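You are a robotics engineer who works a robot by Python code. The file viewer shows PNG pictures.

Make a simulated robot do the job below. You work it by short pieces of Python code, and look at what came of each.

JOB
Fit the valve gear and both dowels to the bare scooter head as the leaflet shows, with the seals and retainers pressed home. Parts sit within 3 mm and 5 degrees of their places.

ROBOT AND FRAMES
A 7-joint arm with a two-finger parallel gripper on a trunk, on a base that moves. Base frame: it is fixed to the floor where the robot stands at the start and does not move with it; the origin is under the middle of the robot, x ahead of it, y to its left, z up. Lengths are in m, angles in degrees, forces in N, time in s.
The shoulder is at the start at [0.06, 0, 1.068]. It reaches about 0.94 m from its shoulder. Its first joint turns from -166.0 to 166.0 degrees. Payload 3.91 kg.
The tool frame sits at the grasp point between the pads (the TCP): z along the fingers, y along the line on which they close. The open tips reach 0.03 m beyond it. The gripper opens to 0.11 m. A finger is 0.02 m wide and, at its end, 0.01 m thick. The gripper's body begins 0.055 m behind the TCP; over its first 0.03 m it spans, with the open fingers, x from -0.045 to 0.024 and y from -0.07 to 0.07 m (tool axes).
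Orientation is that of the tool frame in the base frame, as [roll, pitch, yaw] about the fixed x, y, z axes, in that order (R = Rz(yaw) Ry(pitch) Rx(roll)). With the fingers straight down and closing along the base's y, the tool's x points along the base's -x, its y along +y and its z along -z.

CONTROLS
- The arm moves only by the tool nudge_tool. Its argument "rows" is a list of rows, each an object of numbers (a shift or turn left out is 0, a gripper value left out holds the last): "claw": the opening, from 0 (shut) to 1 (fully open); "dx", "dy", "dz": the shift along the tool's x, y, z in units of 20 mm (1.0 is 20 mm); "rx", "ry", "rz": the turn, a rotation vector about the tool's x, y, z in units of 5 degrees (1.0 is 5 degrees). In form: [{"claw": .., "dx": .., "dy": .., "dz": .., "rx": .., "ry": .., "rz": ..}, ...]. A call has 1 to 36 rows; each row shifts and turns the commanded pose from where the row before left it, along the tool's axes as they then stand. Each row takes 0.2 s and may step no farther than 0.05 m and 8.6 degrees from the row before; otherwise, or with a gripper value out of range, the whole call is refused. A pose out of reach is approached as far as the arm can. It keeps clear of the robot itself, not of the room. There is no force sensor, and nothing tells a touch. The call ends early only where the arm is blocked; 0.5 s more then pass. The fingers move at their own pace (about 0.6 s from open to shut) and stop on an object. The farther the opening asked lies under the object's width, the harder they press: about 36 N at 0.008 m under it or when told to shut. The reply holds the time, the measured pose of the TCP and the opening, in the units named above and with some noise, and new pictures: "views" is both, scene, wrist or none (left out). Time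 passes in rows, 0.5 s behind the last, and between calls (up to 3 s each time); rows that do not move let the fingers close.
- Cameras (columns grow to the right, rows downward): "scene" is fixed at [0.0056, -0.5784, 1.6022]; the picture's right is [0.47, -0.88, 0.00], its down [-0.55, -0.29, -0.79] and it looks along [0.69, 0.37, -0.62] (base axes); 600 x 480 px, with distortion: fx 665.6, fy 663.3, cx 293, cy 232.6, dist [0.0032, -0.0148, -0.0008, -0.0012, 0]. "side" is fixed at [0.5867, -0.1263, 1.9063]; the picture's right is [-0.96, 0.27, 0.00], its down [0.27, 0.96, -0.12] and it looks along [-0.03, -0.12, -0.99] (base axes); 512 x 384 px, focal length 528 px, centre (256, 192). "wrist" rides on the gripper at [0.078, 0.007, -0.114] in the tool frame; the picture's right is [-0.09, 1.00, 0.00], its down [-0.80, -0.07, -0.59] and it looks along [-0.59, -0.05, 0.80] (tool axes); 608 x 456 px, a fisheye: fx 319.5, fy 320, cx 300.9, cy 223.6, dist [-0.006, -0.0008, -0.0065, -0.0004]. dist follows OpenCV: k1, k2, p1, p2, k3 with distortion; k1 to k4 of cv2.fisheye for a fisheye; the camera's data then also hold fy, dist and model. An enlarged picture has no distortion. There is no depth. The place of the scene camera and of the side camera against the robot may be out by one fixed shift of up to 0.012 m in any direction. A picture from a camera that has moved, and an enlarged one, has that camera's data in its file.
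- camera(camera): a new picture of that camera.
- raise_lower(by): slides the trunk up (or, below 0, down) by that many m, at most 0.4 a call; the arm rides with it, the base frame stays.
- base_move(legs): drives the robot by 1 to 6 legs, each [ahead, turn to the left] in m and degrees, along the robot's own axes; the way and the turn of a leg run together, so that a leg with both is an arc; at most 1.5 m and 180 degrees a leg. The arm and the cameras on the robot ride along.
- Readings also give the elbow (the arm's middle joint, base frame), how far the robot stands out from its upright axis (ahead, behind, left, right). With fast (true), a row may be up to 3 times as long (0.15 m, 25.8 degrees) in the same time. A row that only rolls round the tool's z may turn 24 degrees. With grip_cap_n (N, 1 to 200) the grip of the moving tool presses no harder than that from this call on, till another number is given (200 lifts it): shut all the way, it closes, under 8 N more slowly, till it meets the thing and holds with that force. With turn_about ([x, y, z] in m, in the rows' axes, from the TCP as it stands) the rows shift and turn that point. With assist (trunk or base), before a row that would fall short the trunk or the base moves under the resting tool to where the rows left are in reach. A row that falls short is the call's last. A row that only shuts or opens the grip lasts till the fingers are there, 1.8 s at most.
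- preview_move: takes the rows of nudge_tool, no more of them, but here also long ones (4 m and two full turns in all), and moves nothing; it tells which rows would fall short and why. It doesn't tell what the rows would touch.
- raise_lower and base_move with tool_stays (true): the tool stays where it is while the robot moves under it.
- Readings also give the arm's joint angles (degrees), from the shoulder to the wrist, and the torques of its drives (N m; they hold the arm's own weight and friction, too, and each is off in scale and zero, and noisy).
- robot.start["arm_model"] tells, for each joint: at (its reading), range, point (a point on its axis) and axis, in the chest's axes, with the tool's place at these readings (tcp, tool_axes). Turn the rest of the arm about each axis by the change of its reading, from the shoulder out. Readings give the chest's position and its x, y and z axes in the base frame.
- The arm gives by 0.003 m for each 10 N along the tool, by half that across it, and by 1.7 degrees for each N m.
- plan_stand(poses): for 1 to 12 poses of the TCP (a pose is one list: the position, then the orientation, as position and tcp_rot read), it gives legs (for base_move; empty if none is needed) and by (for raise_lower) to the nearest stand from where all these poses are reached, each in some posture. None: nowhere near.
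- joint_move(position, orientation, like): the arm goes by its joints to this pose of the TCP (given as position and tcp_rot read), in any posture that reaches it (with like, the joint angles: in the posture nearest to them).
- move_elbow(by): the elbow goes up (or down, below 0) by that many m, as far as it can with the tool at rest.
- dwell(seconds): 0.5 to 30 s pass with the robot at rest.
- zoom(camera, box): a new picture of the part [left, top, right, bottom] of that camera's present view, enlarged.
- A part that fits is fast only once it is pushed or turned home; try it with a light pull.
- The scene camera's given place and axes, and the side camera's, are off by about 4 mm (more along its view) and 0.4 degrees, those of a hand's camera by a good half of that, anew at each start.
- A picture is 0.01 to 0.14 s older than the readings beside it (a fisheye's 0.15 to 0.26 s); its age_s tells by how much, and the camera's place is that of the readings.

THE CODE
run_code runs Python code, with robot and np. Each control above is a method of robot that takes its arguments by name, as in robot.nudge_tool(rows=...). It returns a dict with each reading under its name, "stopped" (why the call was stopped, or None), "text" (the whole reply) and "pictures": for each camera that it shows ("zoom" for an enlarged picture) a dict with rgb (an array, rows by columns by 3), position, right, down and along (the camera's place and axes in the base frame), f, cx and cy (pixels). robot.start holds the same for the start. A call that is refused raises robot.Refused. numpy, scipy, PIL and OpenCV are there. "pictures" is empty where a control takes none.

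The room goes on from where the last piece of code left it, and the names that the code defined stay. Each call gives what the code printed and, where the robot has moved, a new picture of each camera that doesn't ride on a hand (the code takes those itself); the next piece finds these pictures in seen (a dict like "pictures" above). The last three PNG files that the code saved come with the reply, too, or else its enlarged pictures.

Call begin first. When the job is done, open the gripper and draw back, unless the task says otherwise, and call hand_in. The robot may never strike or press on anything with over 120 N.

Request:
begin()

```text
The code runs in /workdir/runs/start0.
t: 0.0
position: [0.1654, -0.2894, 1.1645]
tcp_rot: [-180.0, 0.0, 179.9]
opening: 0.1099
joint angles: [24.6, -14.4, -37.5, 119.7, -9.2, 72.0, -58.4]
joint torques: [0.99, -2.87, 1.23, -8.35, -0.03, 0.0, 0.01]
elbow: [-0.0075, 0.0069, 1.4401]
trunk travel left (down, up): [-0.513, 0.097]
robot x, y, heading: [0.0003, -0.0033, -0.0]
stands out: [0.25, 0.25, 0.258, 0.36]
chest position: [-0.0003, -0.0005, 1.0682]
chest axes: [[1.0, 0.0, 0.0], [0.0, 1.0, 0.0], [0.0, 0.0, 1.0]]
at 0 s; pictures: scene, side
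```

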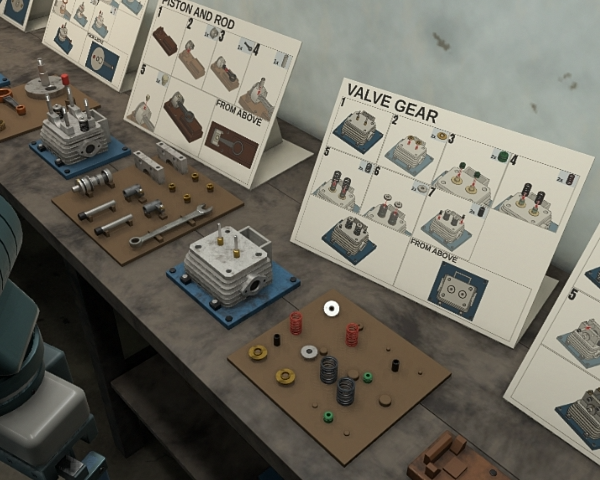

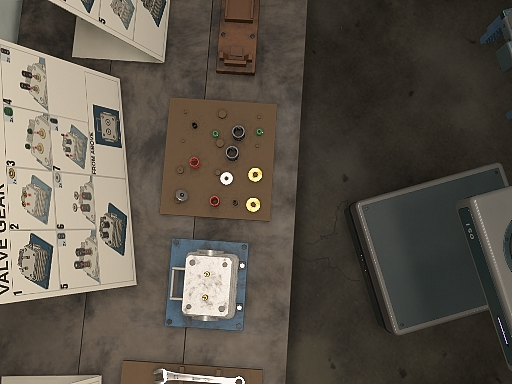

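```python
print(robot.start.keys())
print(robot.start['text'])
print(robot.start['arm_model'])
from PIL import Image
def sv(p,name):
    Image.fromarray(p['rgb']).save(name)
r=robot.zoom(camera='scene',box=[290,70,600,330]); sv(r['pictures']['zoom'],'a.png'); print(r['text'])
r=robot.zoom(camera='scene',box=[310,90,460,210]); sv(r['pictures']['zoom'],'b.png')
r=robot.zoom(camera='scene',box=[430,120,580,240]); sv(r['pictures']['zoom'],'c.png')
```

```text
dict_keys(['stopped', 'text', 't', 'position', 'tcp_rot', 'opening', 'joint angles', 'joint torques', 'elbow', 'trunk travel left (down, up)', 'robot x, y, heading', 'stands out', 'chest position', 'chest axes', 'pictures', 'arm_model'])
t: 0.0
position: [0.1654, -0.2894, 1.1645]
tcp_rot: [-180.0, 0.0, 179.9]
opening: 0.1099
joint angles: [24.6, -14.4, -37.5, 119.7, -9.2, 72.0, -58.4]
joint torques: [0.99, -2.87, 1.23, -8.35, -0.03, 0.0, 0.01]
elbow: [-0.0075, 0.0069, 1.4401]
trunk travel left (down, up): [-0.513, 0.097]
robot x, y, heading: [0.0003, -0.0033, -0.0]
stands out: [0.25, 0.25, 0.258, 0.36]
chest position: [-0.0003, -0.0005, 1.0682]
chest axes: [[1.0, 0.0, 0.0], [0.0, 1.0, 0.0], [0.0, 0.0, 1.0]]
{'at': [24.64, -14.43, -37.52, 119.72, -9.19, 72.04, -58.43], 'range': [[-164.0, 164.0], [-84.0, 118.0], [-147.0, 147.0], [2.0, 147.0], [-164.0, 164.0], [-115.0, 115.0], [-172.0, 172.0]], 'point': [[0.06, 0.0, -0.1599], [0.06, 0.0, 0.0001], [0.0342, 0.0118, 0.1105], [-0.0093, 0.0064, 0.3755], [0.0474, -0.0973, 0.3765], [0.166, -0.2902, 0.3031], [0.1659, -0.2902, 0.2331]], 'axis': [[0.0, 0.0, -1.0], [0.4169, 0.9089, 0.0], [-0.2265, 0.1039, 0.9684], [0.8668, 0.475, 0.1518], [0.4981, -0.8104, -0.3085], [0.8519, 0.5236, -0.0001], [-0.0001, 0.0, -1.0]], 'slides': [False, False, False, False, False, False, False], 'tcp':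 [0.1659, -0.2902, 0.0981], 'tool_axes': [[-1.0, -0.0001, 0.0001], [-0.0001, 1.0, 0.0], [-0.0001, 0.0, -1.0]]}
1.83 times; it has an f, cx and cy of its own
at 0 s; pictures: a.png, b.png, c.png
```

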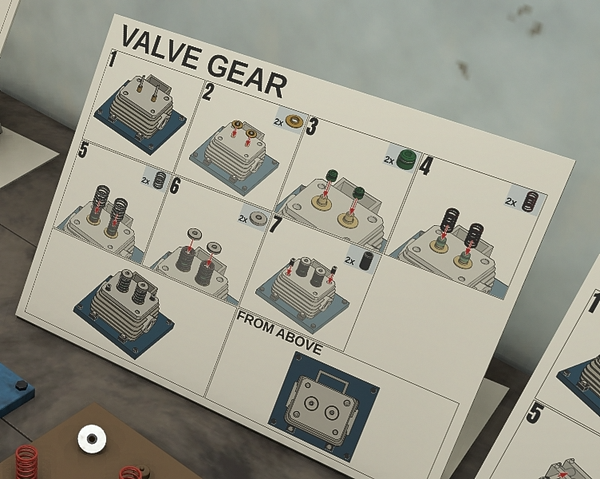

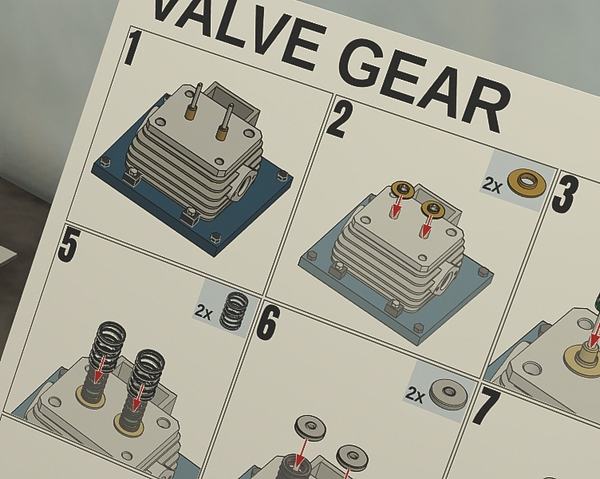

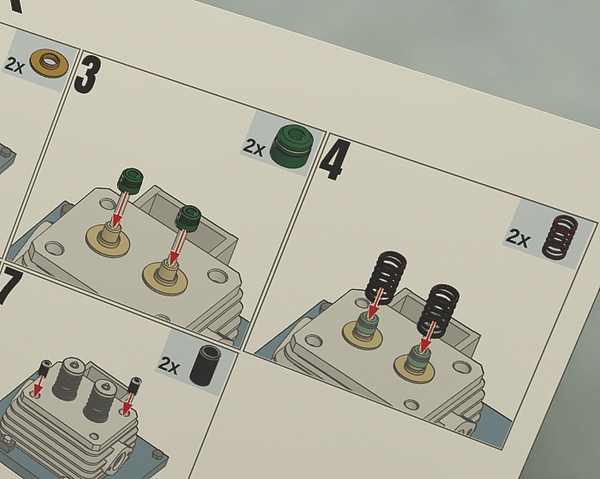

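```python
r=robot.zoom(camera='scene',box=[410,180,510,260]); sv(r['pictures']['zoom'],'a.png'); print(r['text'])
r=robot.zoom(camera='scene',box=[405,245,505,325]); sv(r['pictures']['zoom'],'b.png')
r=robot.zoom(camera='scene',box=[315,180,420,268]); sv(r['pictures']['zoom'],'c.png')
```

```text
5.96 times; it has an f, cx and cy of its own
at 0 s; pictures: a.png, b.png, c.png
```

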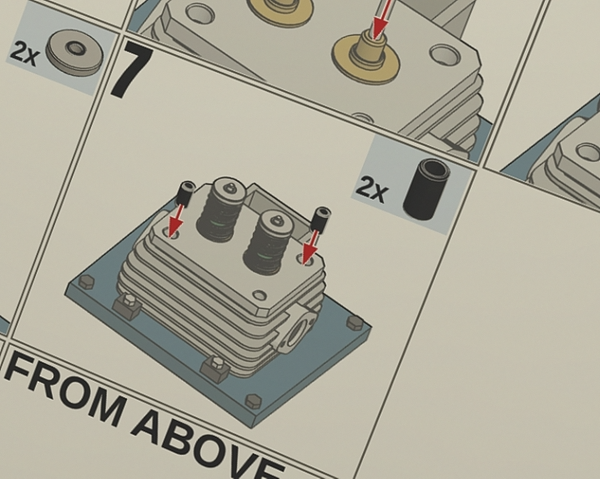

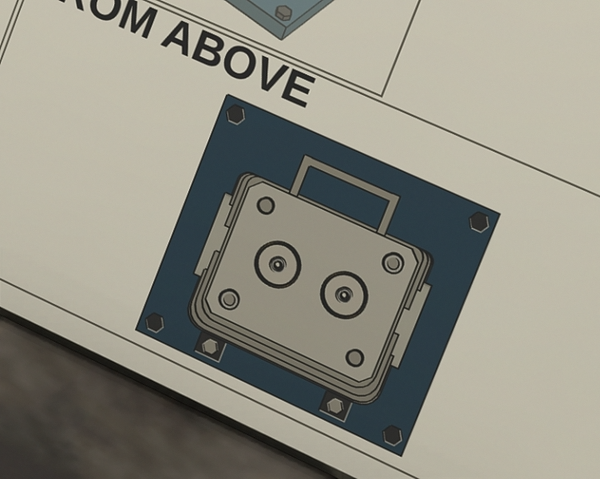

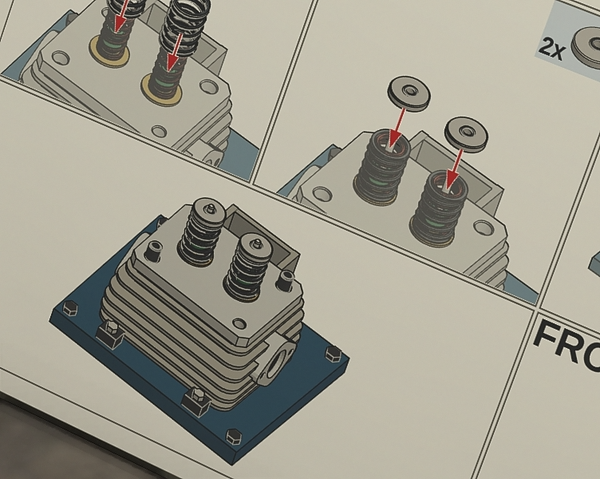

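```python
r=robot.zoom(camera='scene',box=[160,210,310,330]); sv(r['pictures']['zoom'],'a.png'); Zs_head=r['pictures']['zoom']
r=robot.zoom(camera='scene',box=[235,285,425,437]); sv(r['pictures']['zoom'],'b.png'); Zs_tray=r['pictures']['zoom']
r=robot.zoom(camera='side',box=[140,105,300,225]); sv(r['pictures']['zoom'],'c.png'); Zd_tray=r['pictures']['zoom']
print({k:v for k,v in Zd_tray.items() if k!='rgb'})
print({k:v for k,v in robot.start['pictures']['scene'].items() if k!='rgb'})
```

```text
{'position': array([ 0.5867, -0.1263,  1.9063]), 'right': array([-0.9626,  0.271 ,  0.    ]), 'down': array([ 0.2689,  0.9551, -0.1247]), 'along': array([-0.0338, -0.12  , -0.9922]), 'f': 1688.1, 'cx': 371.2, 'cy': 278.4, 'age_s': 0.046}
{'position': array([ 0.0056, -0.5784,  1.6022]), 'right': array([ 0.4726, -0.8813,  0.    ]), 'down': array([-0.5457, -0.2926, -0.7853]), 'along': array([ 0.692 ,  0.3711, -0.6192]), 'f': 665.6, 'cx': 293.0, 'cy': 232.6, 'fy': 663.3, 'dist': array([ 0.0032, -0.0148, -0.0008, -0.0012,  0.    ]), 'model': 'radial', 'age_s': 0.026}
at 0 s; pictures: a.png, b.png, c.png
```

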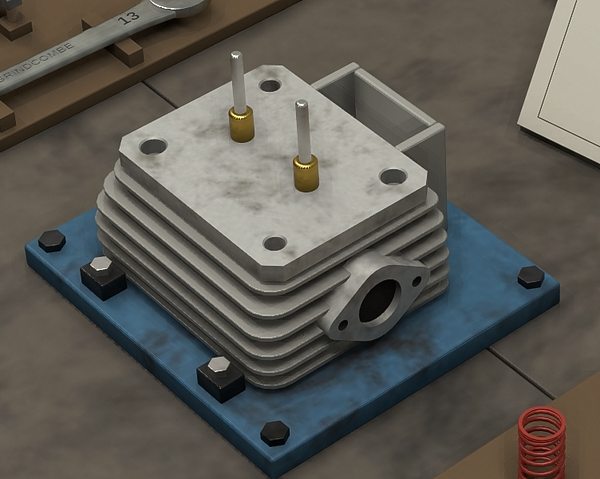

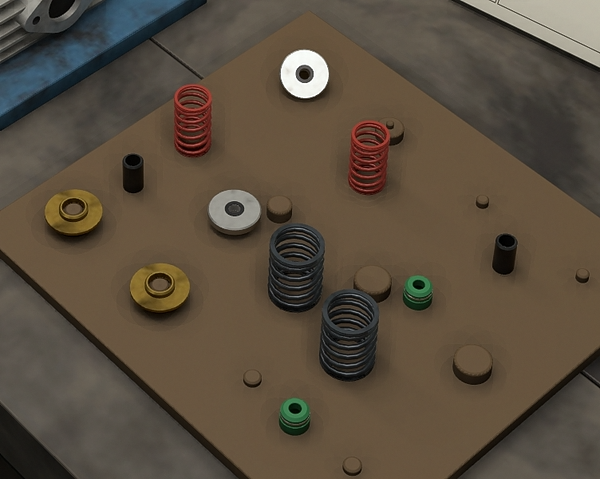

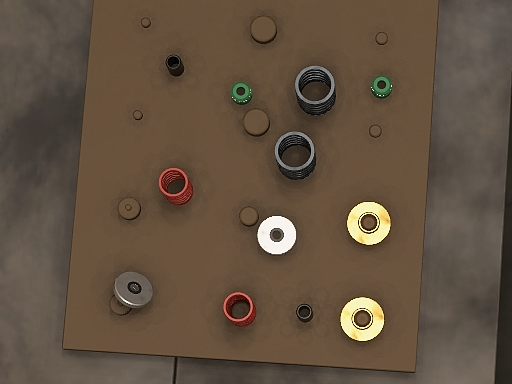

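```python
r=robot.zoom(camera='scene',box=[270,285,370,365]); sv(r['pictures']['zoom'],'a.png'); Zs1=r['pictures']['zoom']
r=robot.zoom(camera='side',box=[160,150,245,214]); sv(r['pictures']['zoom'],'b.png'); Zd1=r['pictures']['zoom']
r=robot.zoom(camera='side',box=[150,235,270,325]); sv(r['pictures']['zoom'],'c.png'); Zd_head=r['pictures']['zoom']
```

```text
at 0 s; pictures: a.png, b.png, c.png
```

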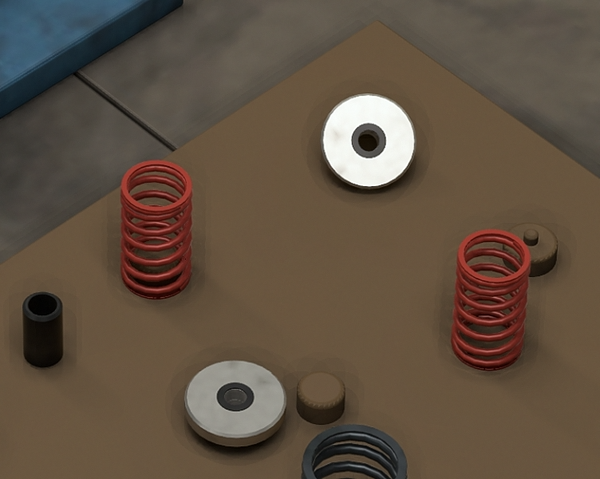

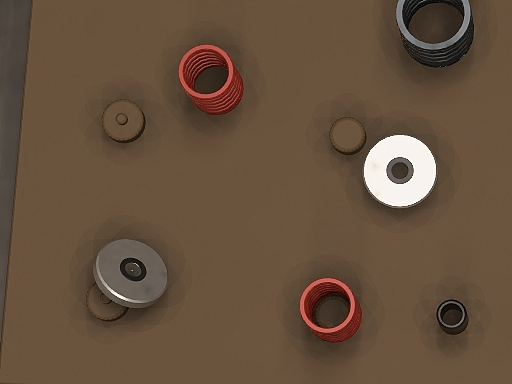

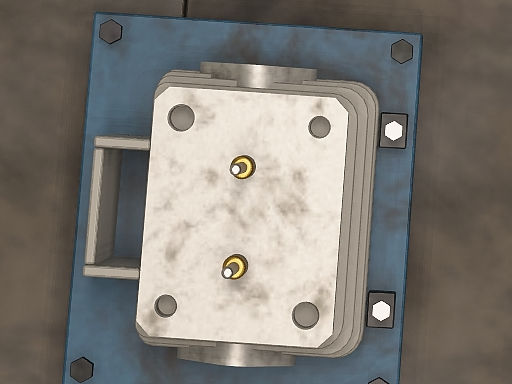

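```python
import cv2
from scipy.spatial.transform import Rotation as Rot
np.set_printoptions(precision=4,suppress=True,linewidth=160)
def ray(p,u,v):
    fx=p['f']; fy=p.get('fy',fx)
    if 'dist' in p and p.get('model') is not None:
        K=np.array([[fx,0,p['cx']],[0,fy,p['cy']],[0,0,1.]])
        pt=np.array([[[u,v]]],float)
        if p['model']=='radial': x,y=cv2.undistortPoints(pt,K,np.array(p['dist'],float))[0,0]
        else: x,y=cv2.fisheye.undistortPoints(pt,K,np.array(p['dist'],float))[0,0]
    else:
        x=(u-p['cx'])/fx; y=(v-p['cy'])/fy
    d=np.array(p['right'])*x+np.array(p['down'])*y+np.array(p['along'])
    return np.array(p['position'],float), d/np.linalg.norm(d)
def proj(p,X):
    X=np.atleast_2d(X)-np.array(p['position'])
    c=np.stack([X@np.array(p['right']),X@np.array(p['down']),X@np.array(p['along'])],1)
    fx=p['f']; fy=p.get('fy',fx)
    K=np.array([[fx,0,p['cx']],[0,fy,p['cy']],[0,0,1.]])
    if 'dist' in p and p.get('model') is not None:
        if p['model']=='radial': return cv2.projectPoints(c,np.zeros(3),np.zeros(3),K,np.array(p['dist'],float))[0][:,0]
        return cv2.fisheye.projectPoints(c[:,None,:],np.zeros(3),np.zeros(3),K,np.array(p['dist'],float))[0][:,0]
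    return np.stack([fx*c[:,0]/c[:,2]+p['cx'],fy*c[:,1]/c[:,2]+p['cy']],1)
def tri(rays):
    A=np.zeros((3,3));b=np.zeros(3)
    for o,d in rays:
        M=np.eye(3)-np.outer(d,d);A+=M;b+=M@o
    X=np.linalg.solve(A,b)
    return X,[float(np.linalg.norm(np.cross(X-o,d)))for o,d in rays]
def onz(p,u,v,z):
    o,d=ray(p,u,v); return o+d*(z-o[2])/d[2]
T={'seatA':((73,208),(362,318)),'seatB':((160,283),(369,222)),'dowA':((133,159),(304,312)),'dowB':((505,240),(173,62)),
'redA':((193,95),(238,306)),'redB':((370,132),(173,181)),'retA':((234,208),(277,234)),'retB':((304,73),(134,288)),
'outA':((297,241),(294,151)),'outB':((350,307),(314,86)),'sealA':((295,407),(382,85)),'sealB':((418,284),(241,91)),'corner':((308,11),(63,347))}
for k,(a,b) in T.items():
    X,e=tri([ray(Zs_tray,*a),ray(Zd_tray,*b)]); print(k,X,np.round(e,4))
H={'stemL':((237,54),(228,272)),'stemR':((302,103),(235,169)),'hNL':((153,146),(305,315)),'hFL':((270,85),(165,305)),'hFR':((393,177),(181,117)),'hNR':((274,243),(319,126)),
'bolt':((530,274),(110,31)),'bolt2':((275,430),(402,50))}
for k,(a,b) in H.items():
    X,e=tri([ray(Zs_head,*a),ray(Zd_head,*b)]); print(k,X,np.round(e,4))
r=robot.camera(camera='wrist'); print(r['text']); sv(r['pictures']['wrist'],'a.png'); print({k:v for k,v in r['pictures']['wrist'].items() if k!='rgb'})
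```

```text
seatA [ 0.561  -0.2267  0.8648] [0.0041 0.0041]
seatB [ 0.5407 -0.2836  0.8653] [0.0038 0.0038]
dowA [ 0.5948 -0.2395  0.8724] [0.0037 0.0037]
dowB [ 0.6318 -0.4129  0.8725] [0.0043 0.0043]
redA [ 0.6321 -0.2519  0.8878] [0.0039 0.0039]
redB [ 0.6502 -0.3366  0.8879] [0.0042 0.0042]
retA [ 0.5979 -0.292   0.863 ] [0.0041 0.0041]
retB [ 0.6924 -0.2829  0.8646] [0.0042 0.0042]
outA [ 0.5741 -0.3349  0.8878] [0.0039 0.0039]
outB [ 0.5515 -0.371   0.888 ] [0.0037 0.0037]
sealA [ 0.5094 -0.3658  0.865 ] [0.0035 0.0035]
sealB [ 0.5958 -0.3858  0.8646] [0.004 0.004]
corner [ 0.7456 -0.2605  0.8532] [0.0044 0.0044]
stemL [ 0.6932 -0.0804  0.9577] [0.0035 0.0035]
stemR [ 0.6793 -0.1201  0.9574] [0.0038 0.0038]
hNL [ 0.6705 -0.0515  0.9152] [0.0039 0.0039]
hFL [ 0.7275 -0.0718  0.9151] [0.0041 0.0041]
hFR [ 0.7003 -0.1477  0.9152] [0.0041 0.0041]
hNR [ 0.6432 -0.1276  0.9158] [0.0042 0.0042]
bolt [ 0.728  -0.1958  0.8612] [0.0044 0.0044]
bolt2 [ 0.6005 -0.1512  0.862 ] [0.0039 0.0039]
taken
{'position': array([ 0.087 , -0.2835,  1.2794]), 'right': array([0.0877, 0.9961, 0.0019]), 'down': array([ 0.8009, -0.0716,  0.5944]), 'along': array([ 0.5922, -0.0507, -0.8042]), 'f': 319.5, 'cx': 300.9, 'cy': 223.6, 'fy': 320.0, 'dist': array([-0.006 , -0.0008, -0.0065, -0.0004]), 'model': 'fisheye', 'age_s': 0.193}
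at 0 s; pictures: a.png
```

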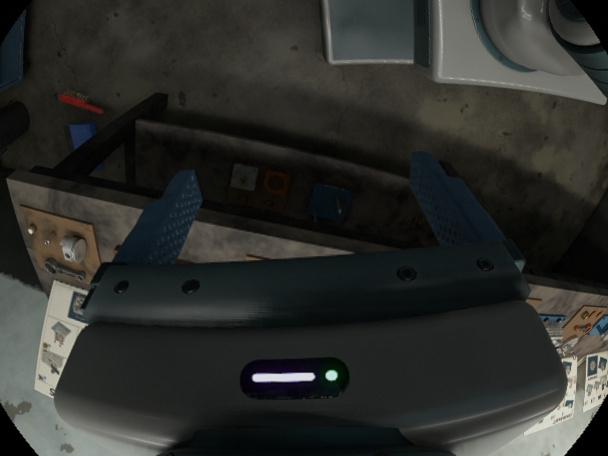

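```python
S0=robot.start['pictures']['side']
a=onz(S0,305,2,0.845); b=onz(S0,287,380,0.845); print(a,b,np.degrees(np.arctan2(*(b-a)[[1,0]])))
r=robot.base_move(legs=[[0,-19.3],[0.12,0]]); print(r['text'])
```

```text
[ 0.3401 -0.618   0.845 ] [0.5923 0.1156 0.845 ] 71.0311048292272
t: 2.5
position: [0.1806, -0.3675, 1.1655]
tcp_rot: [179.9, 0.0, 161.4]
opening: 0.1099
joint angles: [24.7, -14.5, -37.5, 119.8, -9.2, 72.0, -58.4]
joint torques: [0.64, -2.55, 1.17, -8.41, -0.06, -0.02, 0.03]
elbow: [0.1095, -0.0296, 1.4422]
trunk travel left (down, up): [-0.513, 0.097]
robot x, y, heading: [0.1151, -0.0404, -18.6]
stands out: [0.257, 0.258, 0.258, 0.36]
chest position: [0.1155, -0.0392, 1.0673]
chest axes: [[0.9472, -0.3208, -0.0003], [0.3208, 0.9472, 0.0], [0.0003, -0.0001, 1.0]]
at 3 s; pictures: scene, side
```

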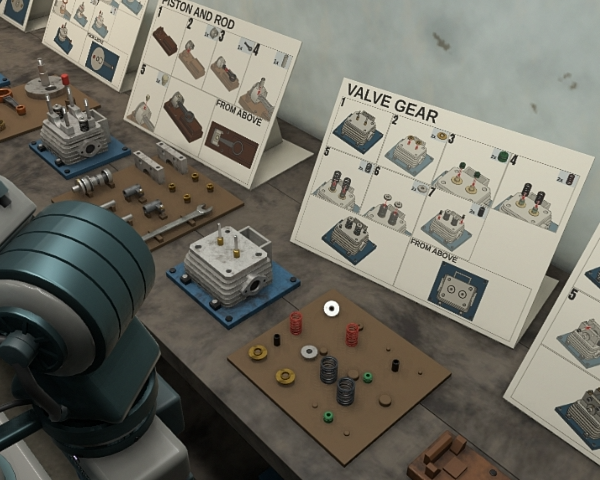

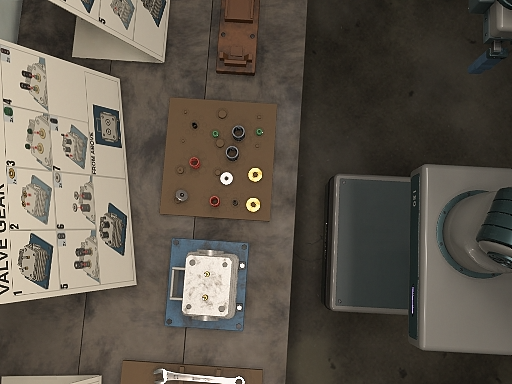

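```python
TH=np.radians(-19.2)
B=Rot.from_euler('z',TH).as_matrix()   # bench axes n,t,z in base
def toB(X): return np.asarray(X)@B
def frB(X): return np.asarray(X)@B.T
def Rm(rpy): return Rot.from_euler('xyz',rpy,degrees=True).as_matrix()
def Rdown(phi):
    # tool x at angle phi (deg) in the bench frame, z down
    a=np.radians(phi)+TH
    x=np.array([np.cos(a),np.sin(a),0]); z=np.array([0,0,-1.]); y=np.cross(z,x)
    return np.stack([x,y,z],1)
def meas(n=4,verbose=False):
    P=[];Q=[];J=[];O=[];TQ=[]
    for i in range(n):
        r=robot.dwell(seconds=0.5); P.append(r['position']);Q.append(Rot.from_euler('xyz',r['tcp_rot'],degrees=True).as_quat());J.append(r['joint angles']);O.append(r['opening']);TQ.append(r['joint torques'])
    P=np.array(P);R=Rot.from_quat(Q)
    if verbose: print('sd',P.std(0),np.degrees((R*R.mean().inv()).as_rotvec()).std(0),np.std(J,0),np.std(O),np.std(TQ,0))
    meas.J=np.mean(J,0); meas.O=np.mean(O); meas.T=np.mean(TQ,0); meas.r=r
    return P.mean(0),R.mean().as_matrix()
CP,CR=meas(12,True)
print(CP,Rot.from_matrix(CR).as_euler('xyz',degrees=True), toB(CP))
print(meas.r['position'],meas.r['tcp_rot'],meas.r['joint angles'])
def mkrows(P0,R0,P1,R1,step=0.03,astep=6,claw=None):
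    rv=Rot.from_matrix(R0.T@R1).as_rotvec()
    n=int(max(1,np.ceil(np.linalg.norm(P1-P0)/step-1e-9),np.ceil(np.degrees(np.linalg.norm(rv))/astep-1e-9)))
    rows=[];Rc=R0.copy();dR=Rot.from_rotvec(rv/n).as_matrix()
    for i in range(n):
        d=Rc.T@((P1-P0)/n)/0.02; q=np.degrees(rv/n)/5
        row=dict(dx=float(d[0]),dy=float(d[1]),dz=float(d[2]),rx=float(q[0]),ry=float(q[1]),rz=float(q[2]))
        if claw is not None: row['claw']=float(claw)
        rows.append(row); Rc=Rc@dR
    return rows
rows=mkrows(CP,CR,frB([0.60,-0.10,1.10]),Rdown(90))
print(len(rows)); print(robot.preview_move(rows=rows)['text'])
```

```text
sd [0. 0. 0.] [0. 0. 0.] [0. 0. 0. 0. 0. 0. 0.] 0.0 [0.1011 0.0894 0.1008 0.0861 0.0138 0.0161 0.0164]
[ 0.1802 -0.3674  1.1655] [179.9   0.  161.4] [ 0.291  -0.2877  1.1655]
[0.1802, -0.3674, 1.1655] [179.9, 0.0, 161.4] [24.7, -14.5, -37.5, 119.8, -9.2, 72.0, -58.4]
16
every row is in reach
at 9 s; pictures: scene, side
```

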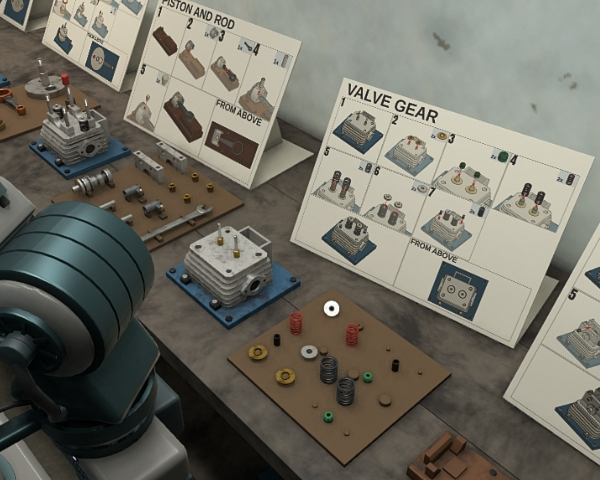

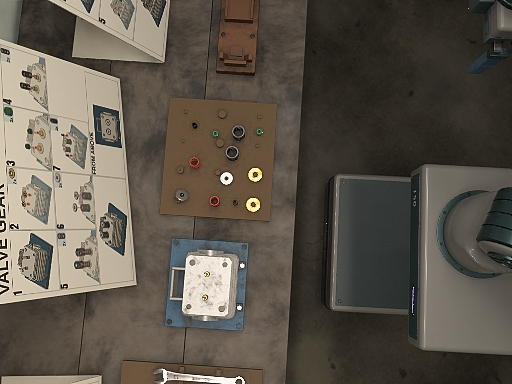

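```python
LOG=[]
def send(rows,**kw):
    global LAST
    for i in range(0,len(rows),36):
        r=robot.nudge_tool(rows=rows[i:i+36],**kw); LAST=r
        if r['stopped']: print('STOPPED',r['stopped'], r['text']); return r
    return r
def goto(pB=None,R=None,step=0.03,astep=6,claw=None,quiet=False,**kw):
    global CP,CR
    P1=CP.copy() if pB is None else frB(np.array(pB,float)); R1=CR.copy() if R is None else R
    r=send(mkrows(CP,CR,P1,R1,step,astep,claw),**kw)
    CP,CR=P1,R1
    e=toB(np.array(r['position'])-CP)*1000; er=np.degrees(toB(Rot.from_matrix(Rm(r['tcp_rot'])@CR.T).as_rotvec()))
    LOG.append((CP.copy(),CR.copy(),r['position'],r['tcp_rot'],r['joint angles'],r['chest position']))
    if not quiet: print('cmd',toB(CP),'err mm',np.round(e,1),'deg',np.round(er,2),'open',r['opening'])
    return r
def wpic(name=None):
    r=robot.camera(camera='wrist'); p=r['pictures']['wrist']; p['CP']=CP.copy(); p['CR']=CR.copy()
    if name: sv(p,name)
    return p
def zm(cam,box,name=None):
    r=robot.zoom(camera=cam,box=[float(b) for b in box]); p=r['pictures']['zoom']; p['CP']=CP.copy(); p['CR']=CR.copy()
    if name: sv(p,name)
    return p
r=goto([0.60,-0.10,1.10],Rdown(90)); print(r['text'])
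p=wpic('a.png')
```

```text
cmd [ 0.6 -0.1  1.1] err mm [-1.9 -0.2  0.4] deg [-0.1  0.2  0.1] open 0.1099
t: 12.3
position: [0.5319, -0.2913, 1.1004]
tcp_rot: [-179.8, 0.1, 70.9]
opening: 0.1099
joint angles: [10.4, 10.0, -4.1, 107.8, 0.7, 62.4, 75.7]
joint torques: [1.21, -13.05, -0.37, -8.05, 0.11, -0.12, 0.0]
elbow: [0.259, -0.1114, 1.4362]
joints allow a turn about the tool's z of: [100.0, -250.0]
trunk travel left (down, up): [-0.513, 0.097]
robot x, y, heading: [0.1152, -0.0405, -18.6]
stands out: [0.547, 0.258, 0.258, 0.258]
chest position: [0.1143, -0.0392, 1.0681]
chest axes: [[0.9471, -0.3211, 0.0004], [0.3211, 0.9471, 0.0], [-0.0004, 0.0001, 1.0]]
at 12 s; pictures: scene, side, a.png
```

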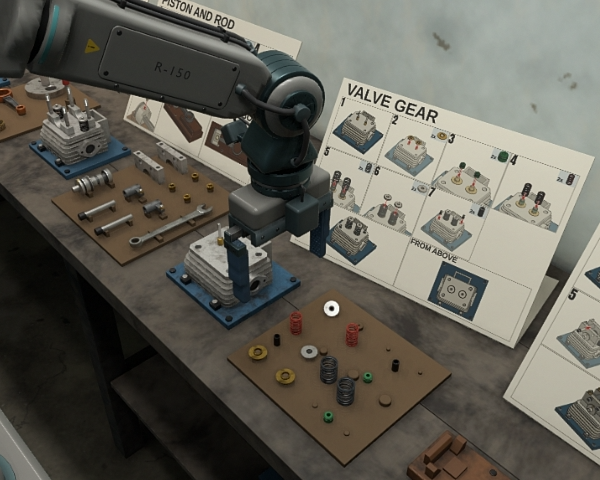

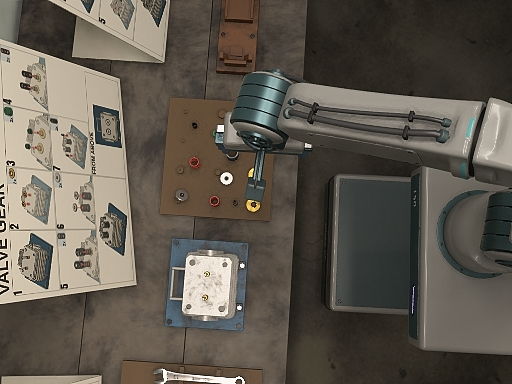

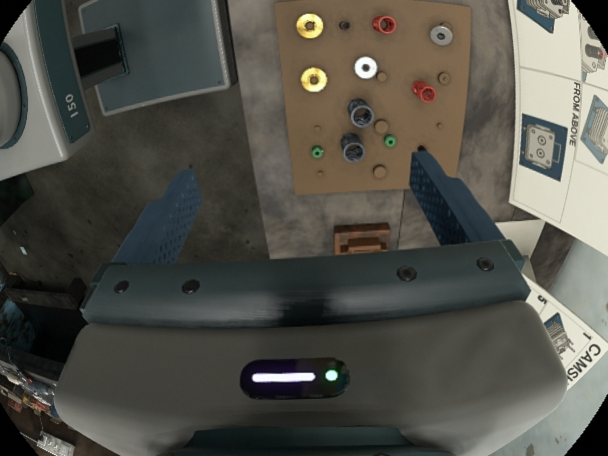

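```python
def grip(w,n=1,**kw):
    r=robot.nudge_tool(rows=[{'claw':float(np.clip(w/0.11,0,1))}]*n,**kw); return r
Fo=zm('scene',[205,170,355,320],'a.png')
r=grip(0.0); print(r['opening'],r['position'],r['tcp_rot'])
robot.dwell(seconds=0.5)
Fc=zm('scene',[225,190,335,300],'b.png')
Fw=zm('wrist',[220,130,380,270],'c.png'); print({k:v for k,v in Fw.items() if k!='rgb'},Fw['rgb'].shape)
```

```text
0.0 [0.5324, -0.2916, 1.1003] [-179.8, 0.0, 70.9]
{'position': array([ 0.5658, -0.2215,  1.2142]), 'right': array([ 0.9123, -0.4094, -0.004 ]), 'down': array([-0.3266, -0.7337,  0.5959]), 'along': array([-0.2469, -0.5423, -0.8031]), 'f': 1153.3, 'cx': 307.4, 'cy': 395.5, 'age_s': 0.185, 'CP': array([ 0.5337, -0.2918,  1.1   ]), 'CR': array([[ 0.3289,  0.9444,  0.    ],
       [ 0.9444, -0.3289,  0.    ],
       [ 0.    ,  0.    , -1.    ]])} (608, 608, 3)
at 14 s; pictures: scene, side, a.png, b.png, c.png
```

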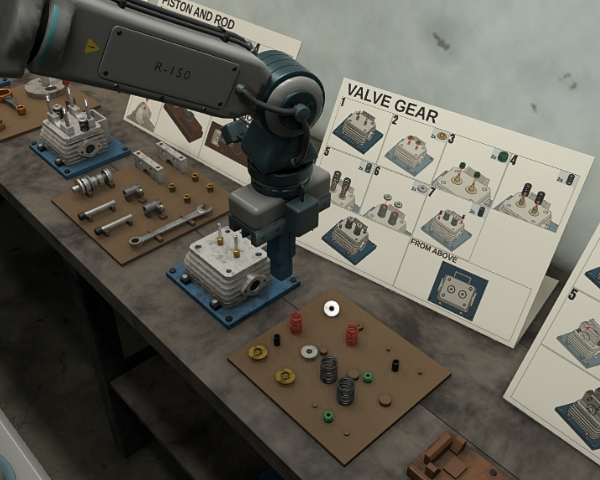

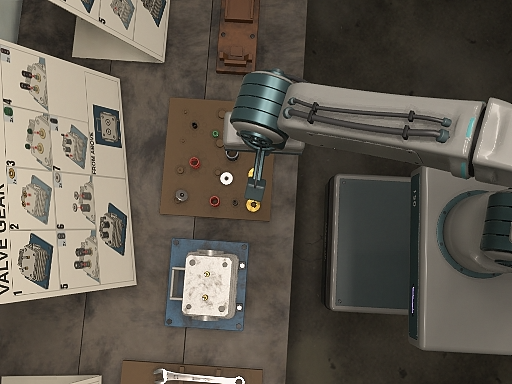

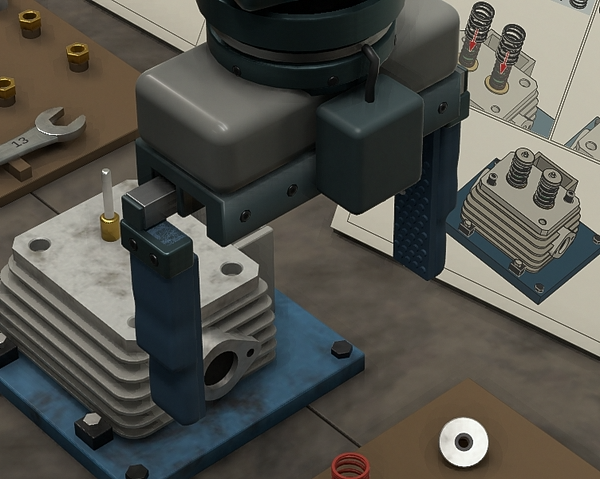

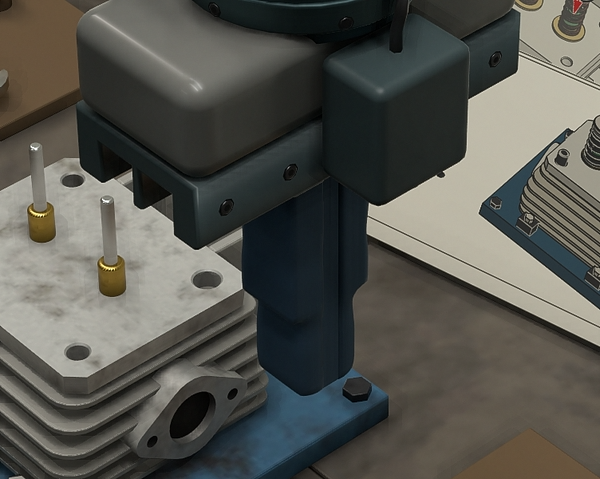

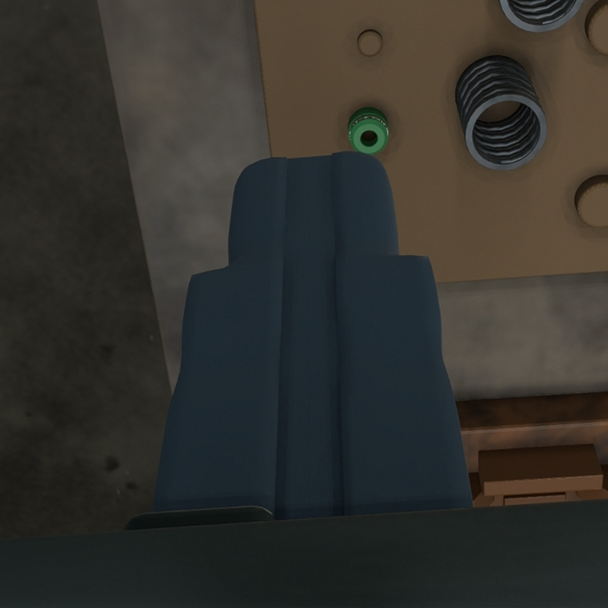

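```python
SC=robot.start['pictures']['scene']
for a,b in [((290,241),(137,285)),((516,346),(120,76)),((595,157),(1,40))]:
    X,e=tri([ray(SC,*a),ray(S0,*b)]); print(toB(X),e)
P0={k:toB(tri([ray(Zs_tray,*a),ray(Zd_tray,*b)])[0]) for k,(a,b) in T.items()}
P0.update({k:toB(tri([ray(Zs_head,*a),ray(Zd_head,*b)])[0]) for k,(a,b) in H.items()})
for k,v in P0.items(): print(k,v)
grip(0.11)
goto([0.68,0.13,1.10]); goto([0.68,0.12,1.02])
p=wpic('a.png')
def zat(cam,XB,half,name=None,ref=None):
    if ref is None: ref=wpic() if cam=='wrist' else robot.start['pictures'][cam]
    u,v=proj(ref,frB(XB))[0]
    Hh,Ww=ref['rgb'].shape[:2]
    hv=half if cam=='wrist' else half*Hh/Ww
    u=np.clip(u,half,Ww-half); v=np.clip(v,hv,Hh-hv)
    return zm(cam,[round(u-half),round(v-hv),round(u+half),round(v+hv)],name)
z=zat('wrist',[0.68,0.132,0.925],90,'b.png'); print({k:v for k,v in z.items() if k!='rgb'})
```

```text
[0.8241 0.1422 0.8497] [0.0034948970635999576, 0.0034948970636001627]
[ 0.8943 -0.2776  0.8609] [0.0034599526922621166, 0.0034599526922621734]
[ 1.0206 -0.2469  1.1172] [0.007658450952472513, 0.0076584509524726336]
seatA [ 0.6043 -0.0296  0.8648]
seatB [ 0.6039 -0.09    0.8653]
dowA [ 0.6404 -0.0305  0.8724]
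dowB [ 0.7324 -0.1821  0.8725]
redA [ 0.6798 -0.03    0.8878]
redB [ 0.7247 -0.104   0.8879]
retA [ 0.6607 -0.0791  0.863 ]
retB [ 0.7469 -0.0395  0.8646]
outA [ 0.6523 -0.1275  0.8878]
outB [ 0.6428 -0.169   0.888 ]
sealA [ 0.6013 -0.1779  0.865 ]
sealB [ 0.6895 -0.1684  0.8646]
corner [ 0.7898 -0.0009  0.8532]
stemL [0.6811 0.1521 0.9577]
stemR [0.681  0.11   0.9574]
hNL [0.6501 0.1719 0.9152]
hFL [0.7107 0.1715 0.9151]
hFR [0.7099 0.0908 0.9152]
hNR [0.6494 0.091  0.9158]
bolt [0.7519 0.0545 0.8612]
bolt2 [0.6169 0.0547 0.862 ]
cmd [0.68 0.13 1.1 ] err mm [-0.2  0.2 -0.8] deg [-0.1  0.2  0.1] open 0.11
cmd [0.68 0.12 1.02] err mm [ 1.9 -0.3 -0.8] deg [-0.   0.2  0.1] open 0.11
{'position': array([ 0.7145, -0.0395,  1.1328]), 'right': array([ 0.9128, -0.4085, -0.0053]), 'down': array([-0.3256, -0.7354,  0.5943]), 'along': array([-0.2466, -0.5407, -0.8043]), 'f': 896.5, 'cx': 310.7, 'cy': 648.7, 'age_s': 0.199, 'CP': array([ 0.6816, -0.1103,  1.02  ]), 'CR': array([[ 0.3289,  0.9444,  0.    ],
       [ 0.9444, -0.3289,  0.    ],
       [ 0.    ,  0.    , -1.    ]])}
at 18 s; pictures: scene, side, a.png, b.png
```

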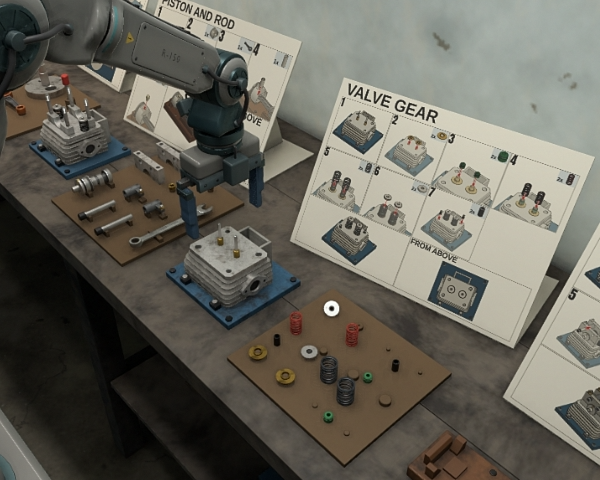

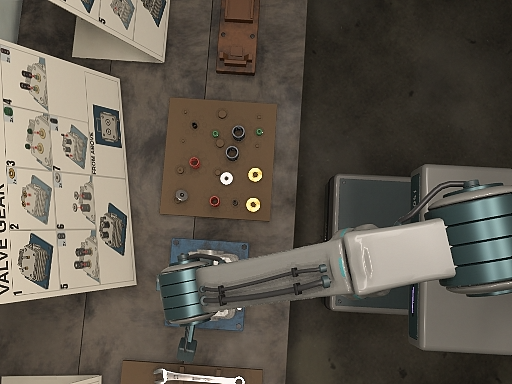

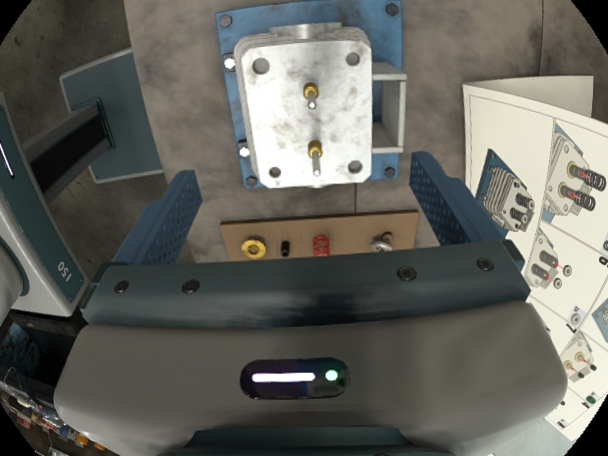

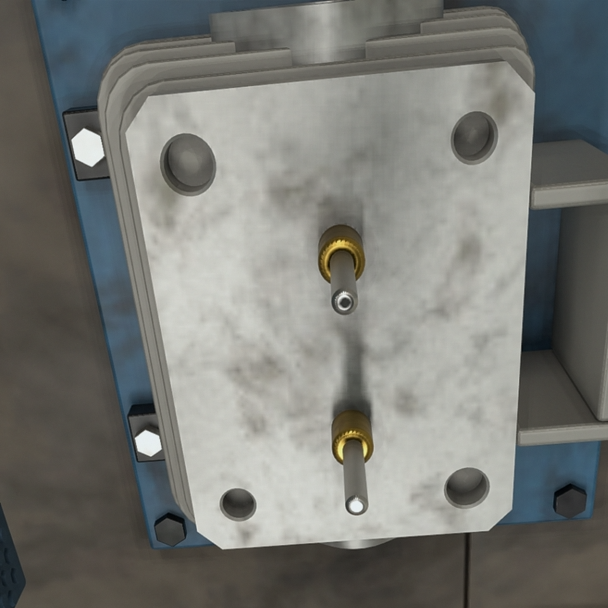

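```python
CAL=[]
def calshot(target=[0.68,0.132,0.925],half=80):
    r=robot.dwell(seconds=0.5)
    z=zat('wrist',target,half); z['pos']=np.array(r['position']); z['rot']=Rm(r['tcp_rot']); z['J']=np.array(r['joint angles']); z['chest']=np.array(r['chest position']); z['cax']=np.array(r['chest axes'])
    CAL.append(z); return z
calshot(half=90)
poses=[([0.68,0.10,1.02],90),([0.68,0.12,1.02],90),([0.70,0.12,1.02],90),([0.68,0.12,1.02],90),([0.66,0.12,1.02],90),([0.68,0.12,1.02],90),([0.68,0.12,1.05],90),([0.68,0.12,1.02],90),
([0.68,0.13,1.00+0.01],90),([0.68,0.12,1.03],135),([0.68,0.13,1.03],180),([0.68,0.14,1.03],225),([0.68,0.14,1.03],270),([0.68,0.13,1.07],180),([0.68,0.12,1.03],90),([0.68,0.13,1.03],45),([0.675,0.13,1.04],5),([0.68,0.12,1.02],90)]
for pB,ph in poses:
    goto(pB,Rdown(ph),astep=8); calshot(half=92)
ims=[cv2.resize(z['rgb'],(243,243),interpolation=cv2.INTER_AREA) for z in CAL]
ims+= [np.zeros_like(ims[0])]*(20-len(ims))
Image.fromarray(np.vstack([np.hstack(ims[i*5:i*5+5]) for i in range(4)])).save('a.png')
```

```text
cmd [0.68 0.1  1.02] err mm [-0.6  0.9 -0.2] deg [-0.   0.2  0.1] open 0.11
cmd [0.68 0.12 1.02] err mm [ 0.2 -0.1 -0.9] deg [-0.1  0.2  0.1] open 0.11
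cmd [0.7  0.12 1.02] err mm [0.4 0.6 0.3] deg [-0.   0.3  0.1] open 0.11
cmd [0.68 0.12 1.02] err mm [ 0.8 -0.   0.8] deg [-0.   0.2  0.1] open 0.11
cmd [0.66 0.12 1.02] err mm [ 1.  -0.6 -0.3] deg [-0.   0.2  0.1] open 0.11
cmd [0.68 0.12 1.02] err mm [-0.1 -0.   0.6] deg [-0.   0.3  0.1] open 0.11
cmd [0.68 0.12 1.05] err mm [-0.3 -1.2  2.5] deg [-0.   0.2  0.1] open 0.11
cmd [0.68 0.12 1.02] err mm [-1.2 -1.2 -0.6] deg [-0.   0.2  0.1] open 0.11
cmd [0.68 0.13 1.01] err mm [ 2.2 -2.5  0.3] deg [-0.1  0.2  0.1] open 0.11
cmd [0.68 0.12 1.03] err mm [ 0.1 -2.1  1.6] deg [-0.07 -0.07 -0.2 ] open 0.11
cmd [0.68 0.13 1.03] err mm [ 0.1 -0.1 -0.7] deg [-0.1 -0.2 -0.2] open 0.11
cmd [0.68 0.14 1.03] err mm [-0.4  1.  -0.1] deg [-0.   -0.14 -0.  ] open 0.11
cmd [0.68 0.14 1.03] err mm [-0.4  0.6 -0.3] deg [-0.1 -0.1 -0.2] open 0.11
cmd [0.68 0.13 1.07] err mm [-0.8 -1.3 -1.5] deg [-0.1  0.  -0.1] open 0.11
cmd [0.68 0.12 1.03] err mm [-0.  -0.6 -0.3] deg [0.  0.3 0. ] open 0.11
cmd [0.68 0.13 1.03] err mm [-0.7 -0.7 -1.4] deg [-0.14  0.14 -0.  ] open 0.11
cmd [0.675 0.13  1.04 ] err mm [-0.9  0.5 -1.5] deg [ 0.01 -0.1   0.1 ] open 0.11
cmd [0.68 0.12 1.02] err mm [-0.4  0.1 -0.1] deg [-0.3  0.1 -0.1] open 0.11
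at 53 s; pictures: scene, side, a.png
```

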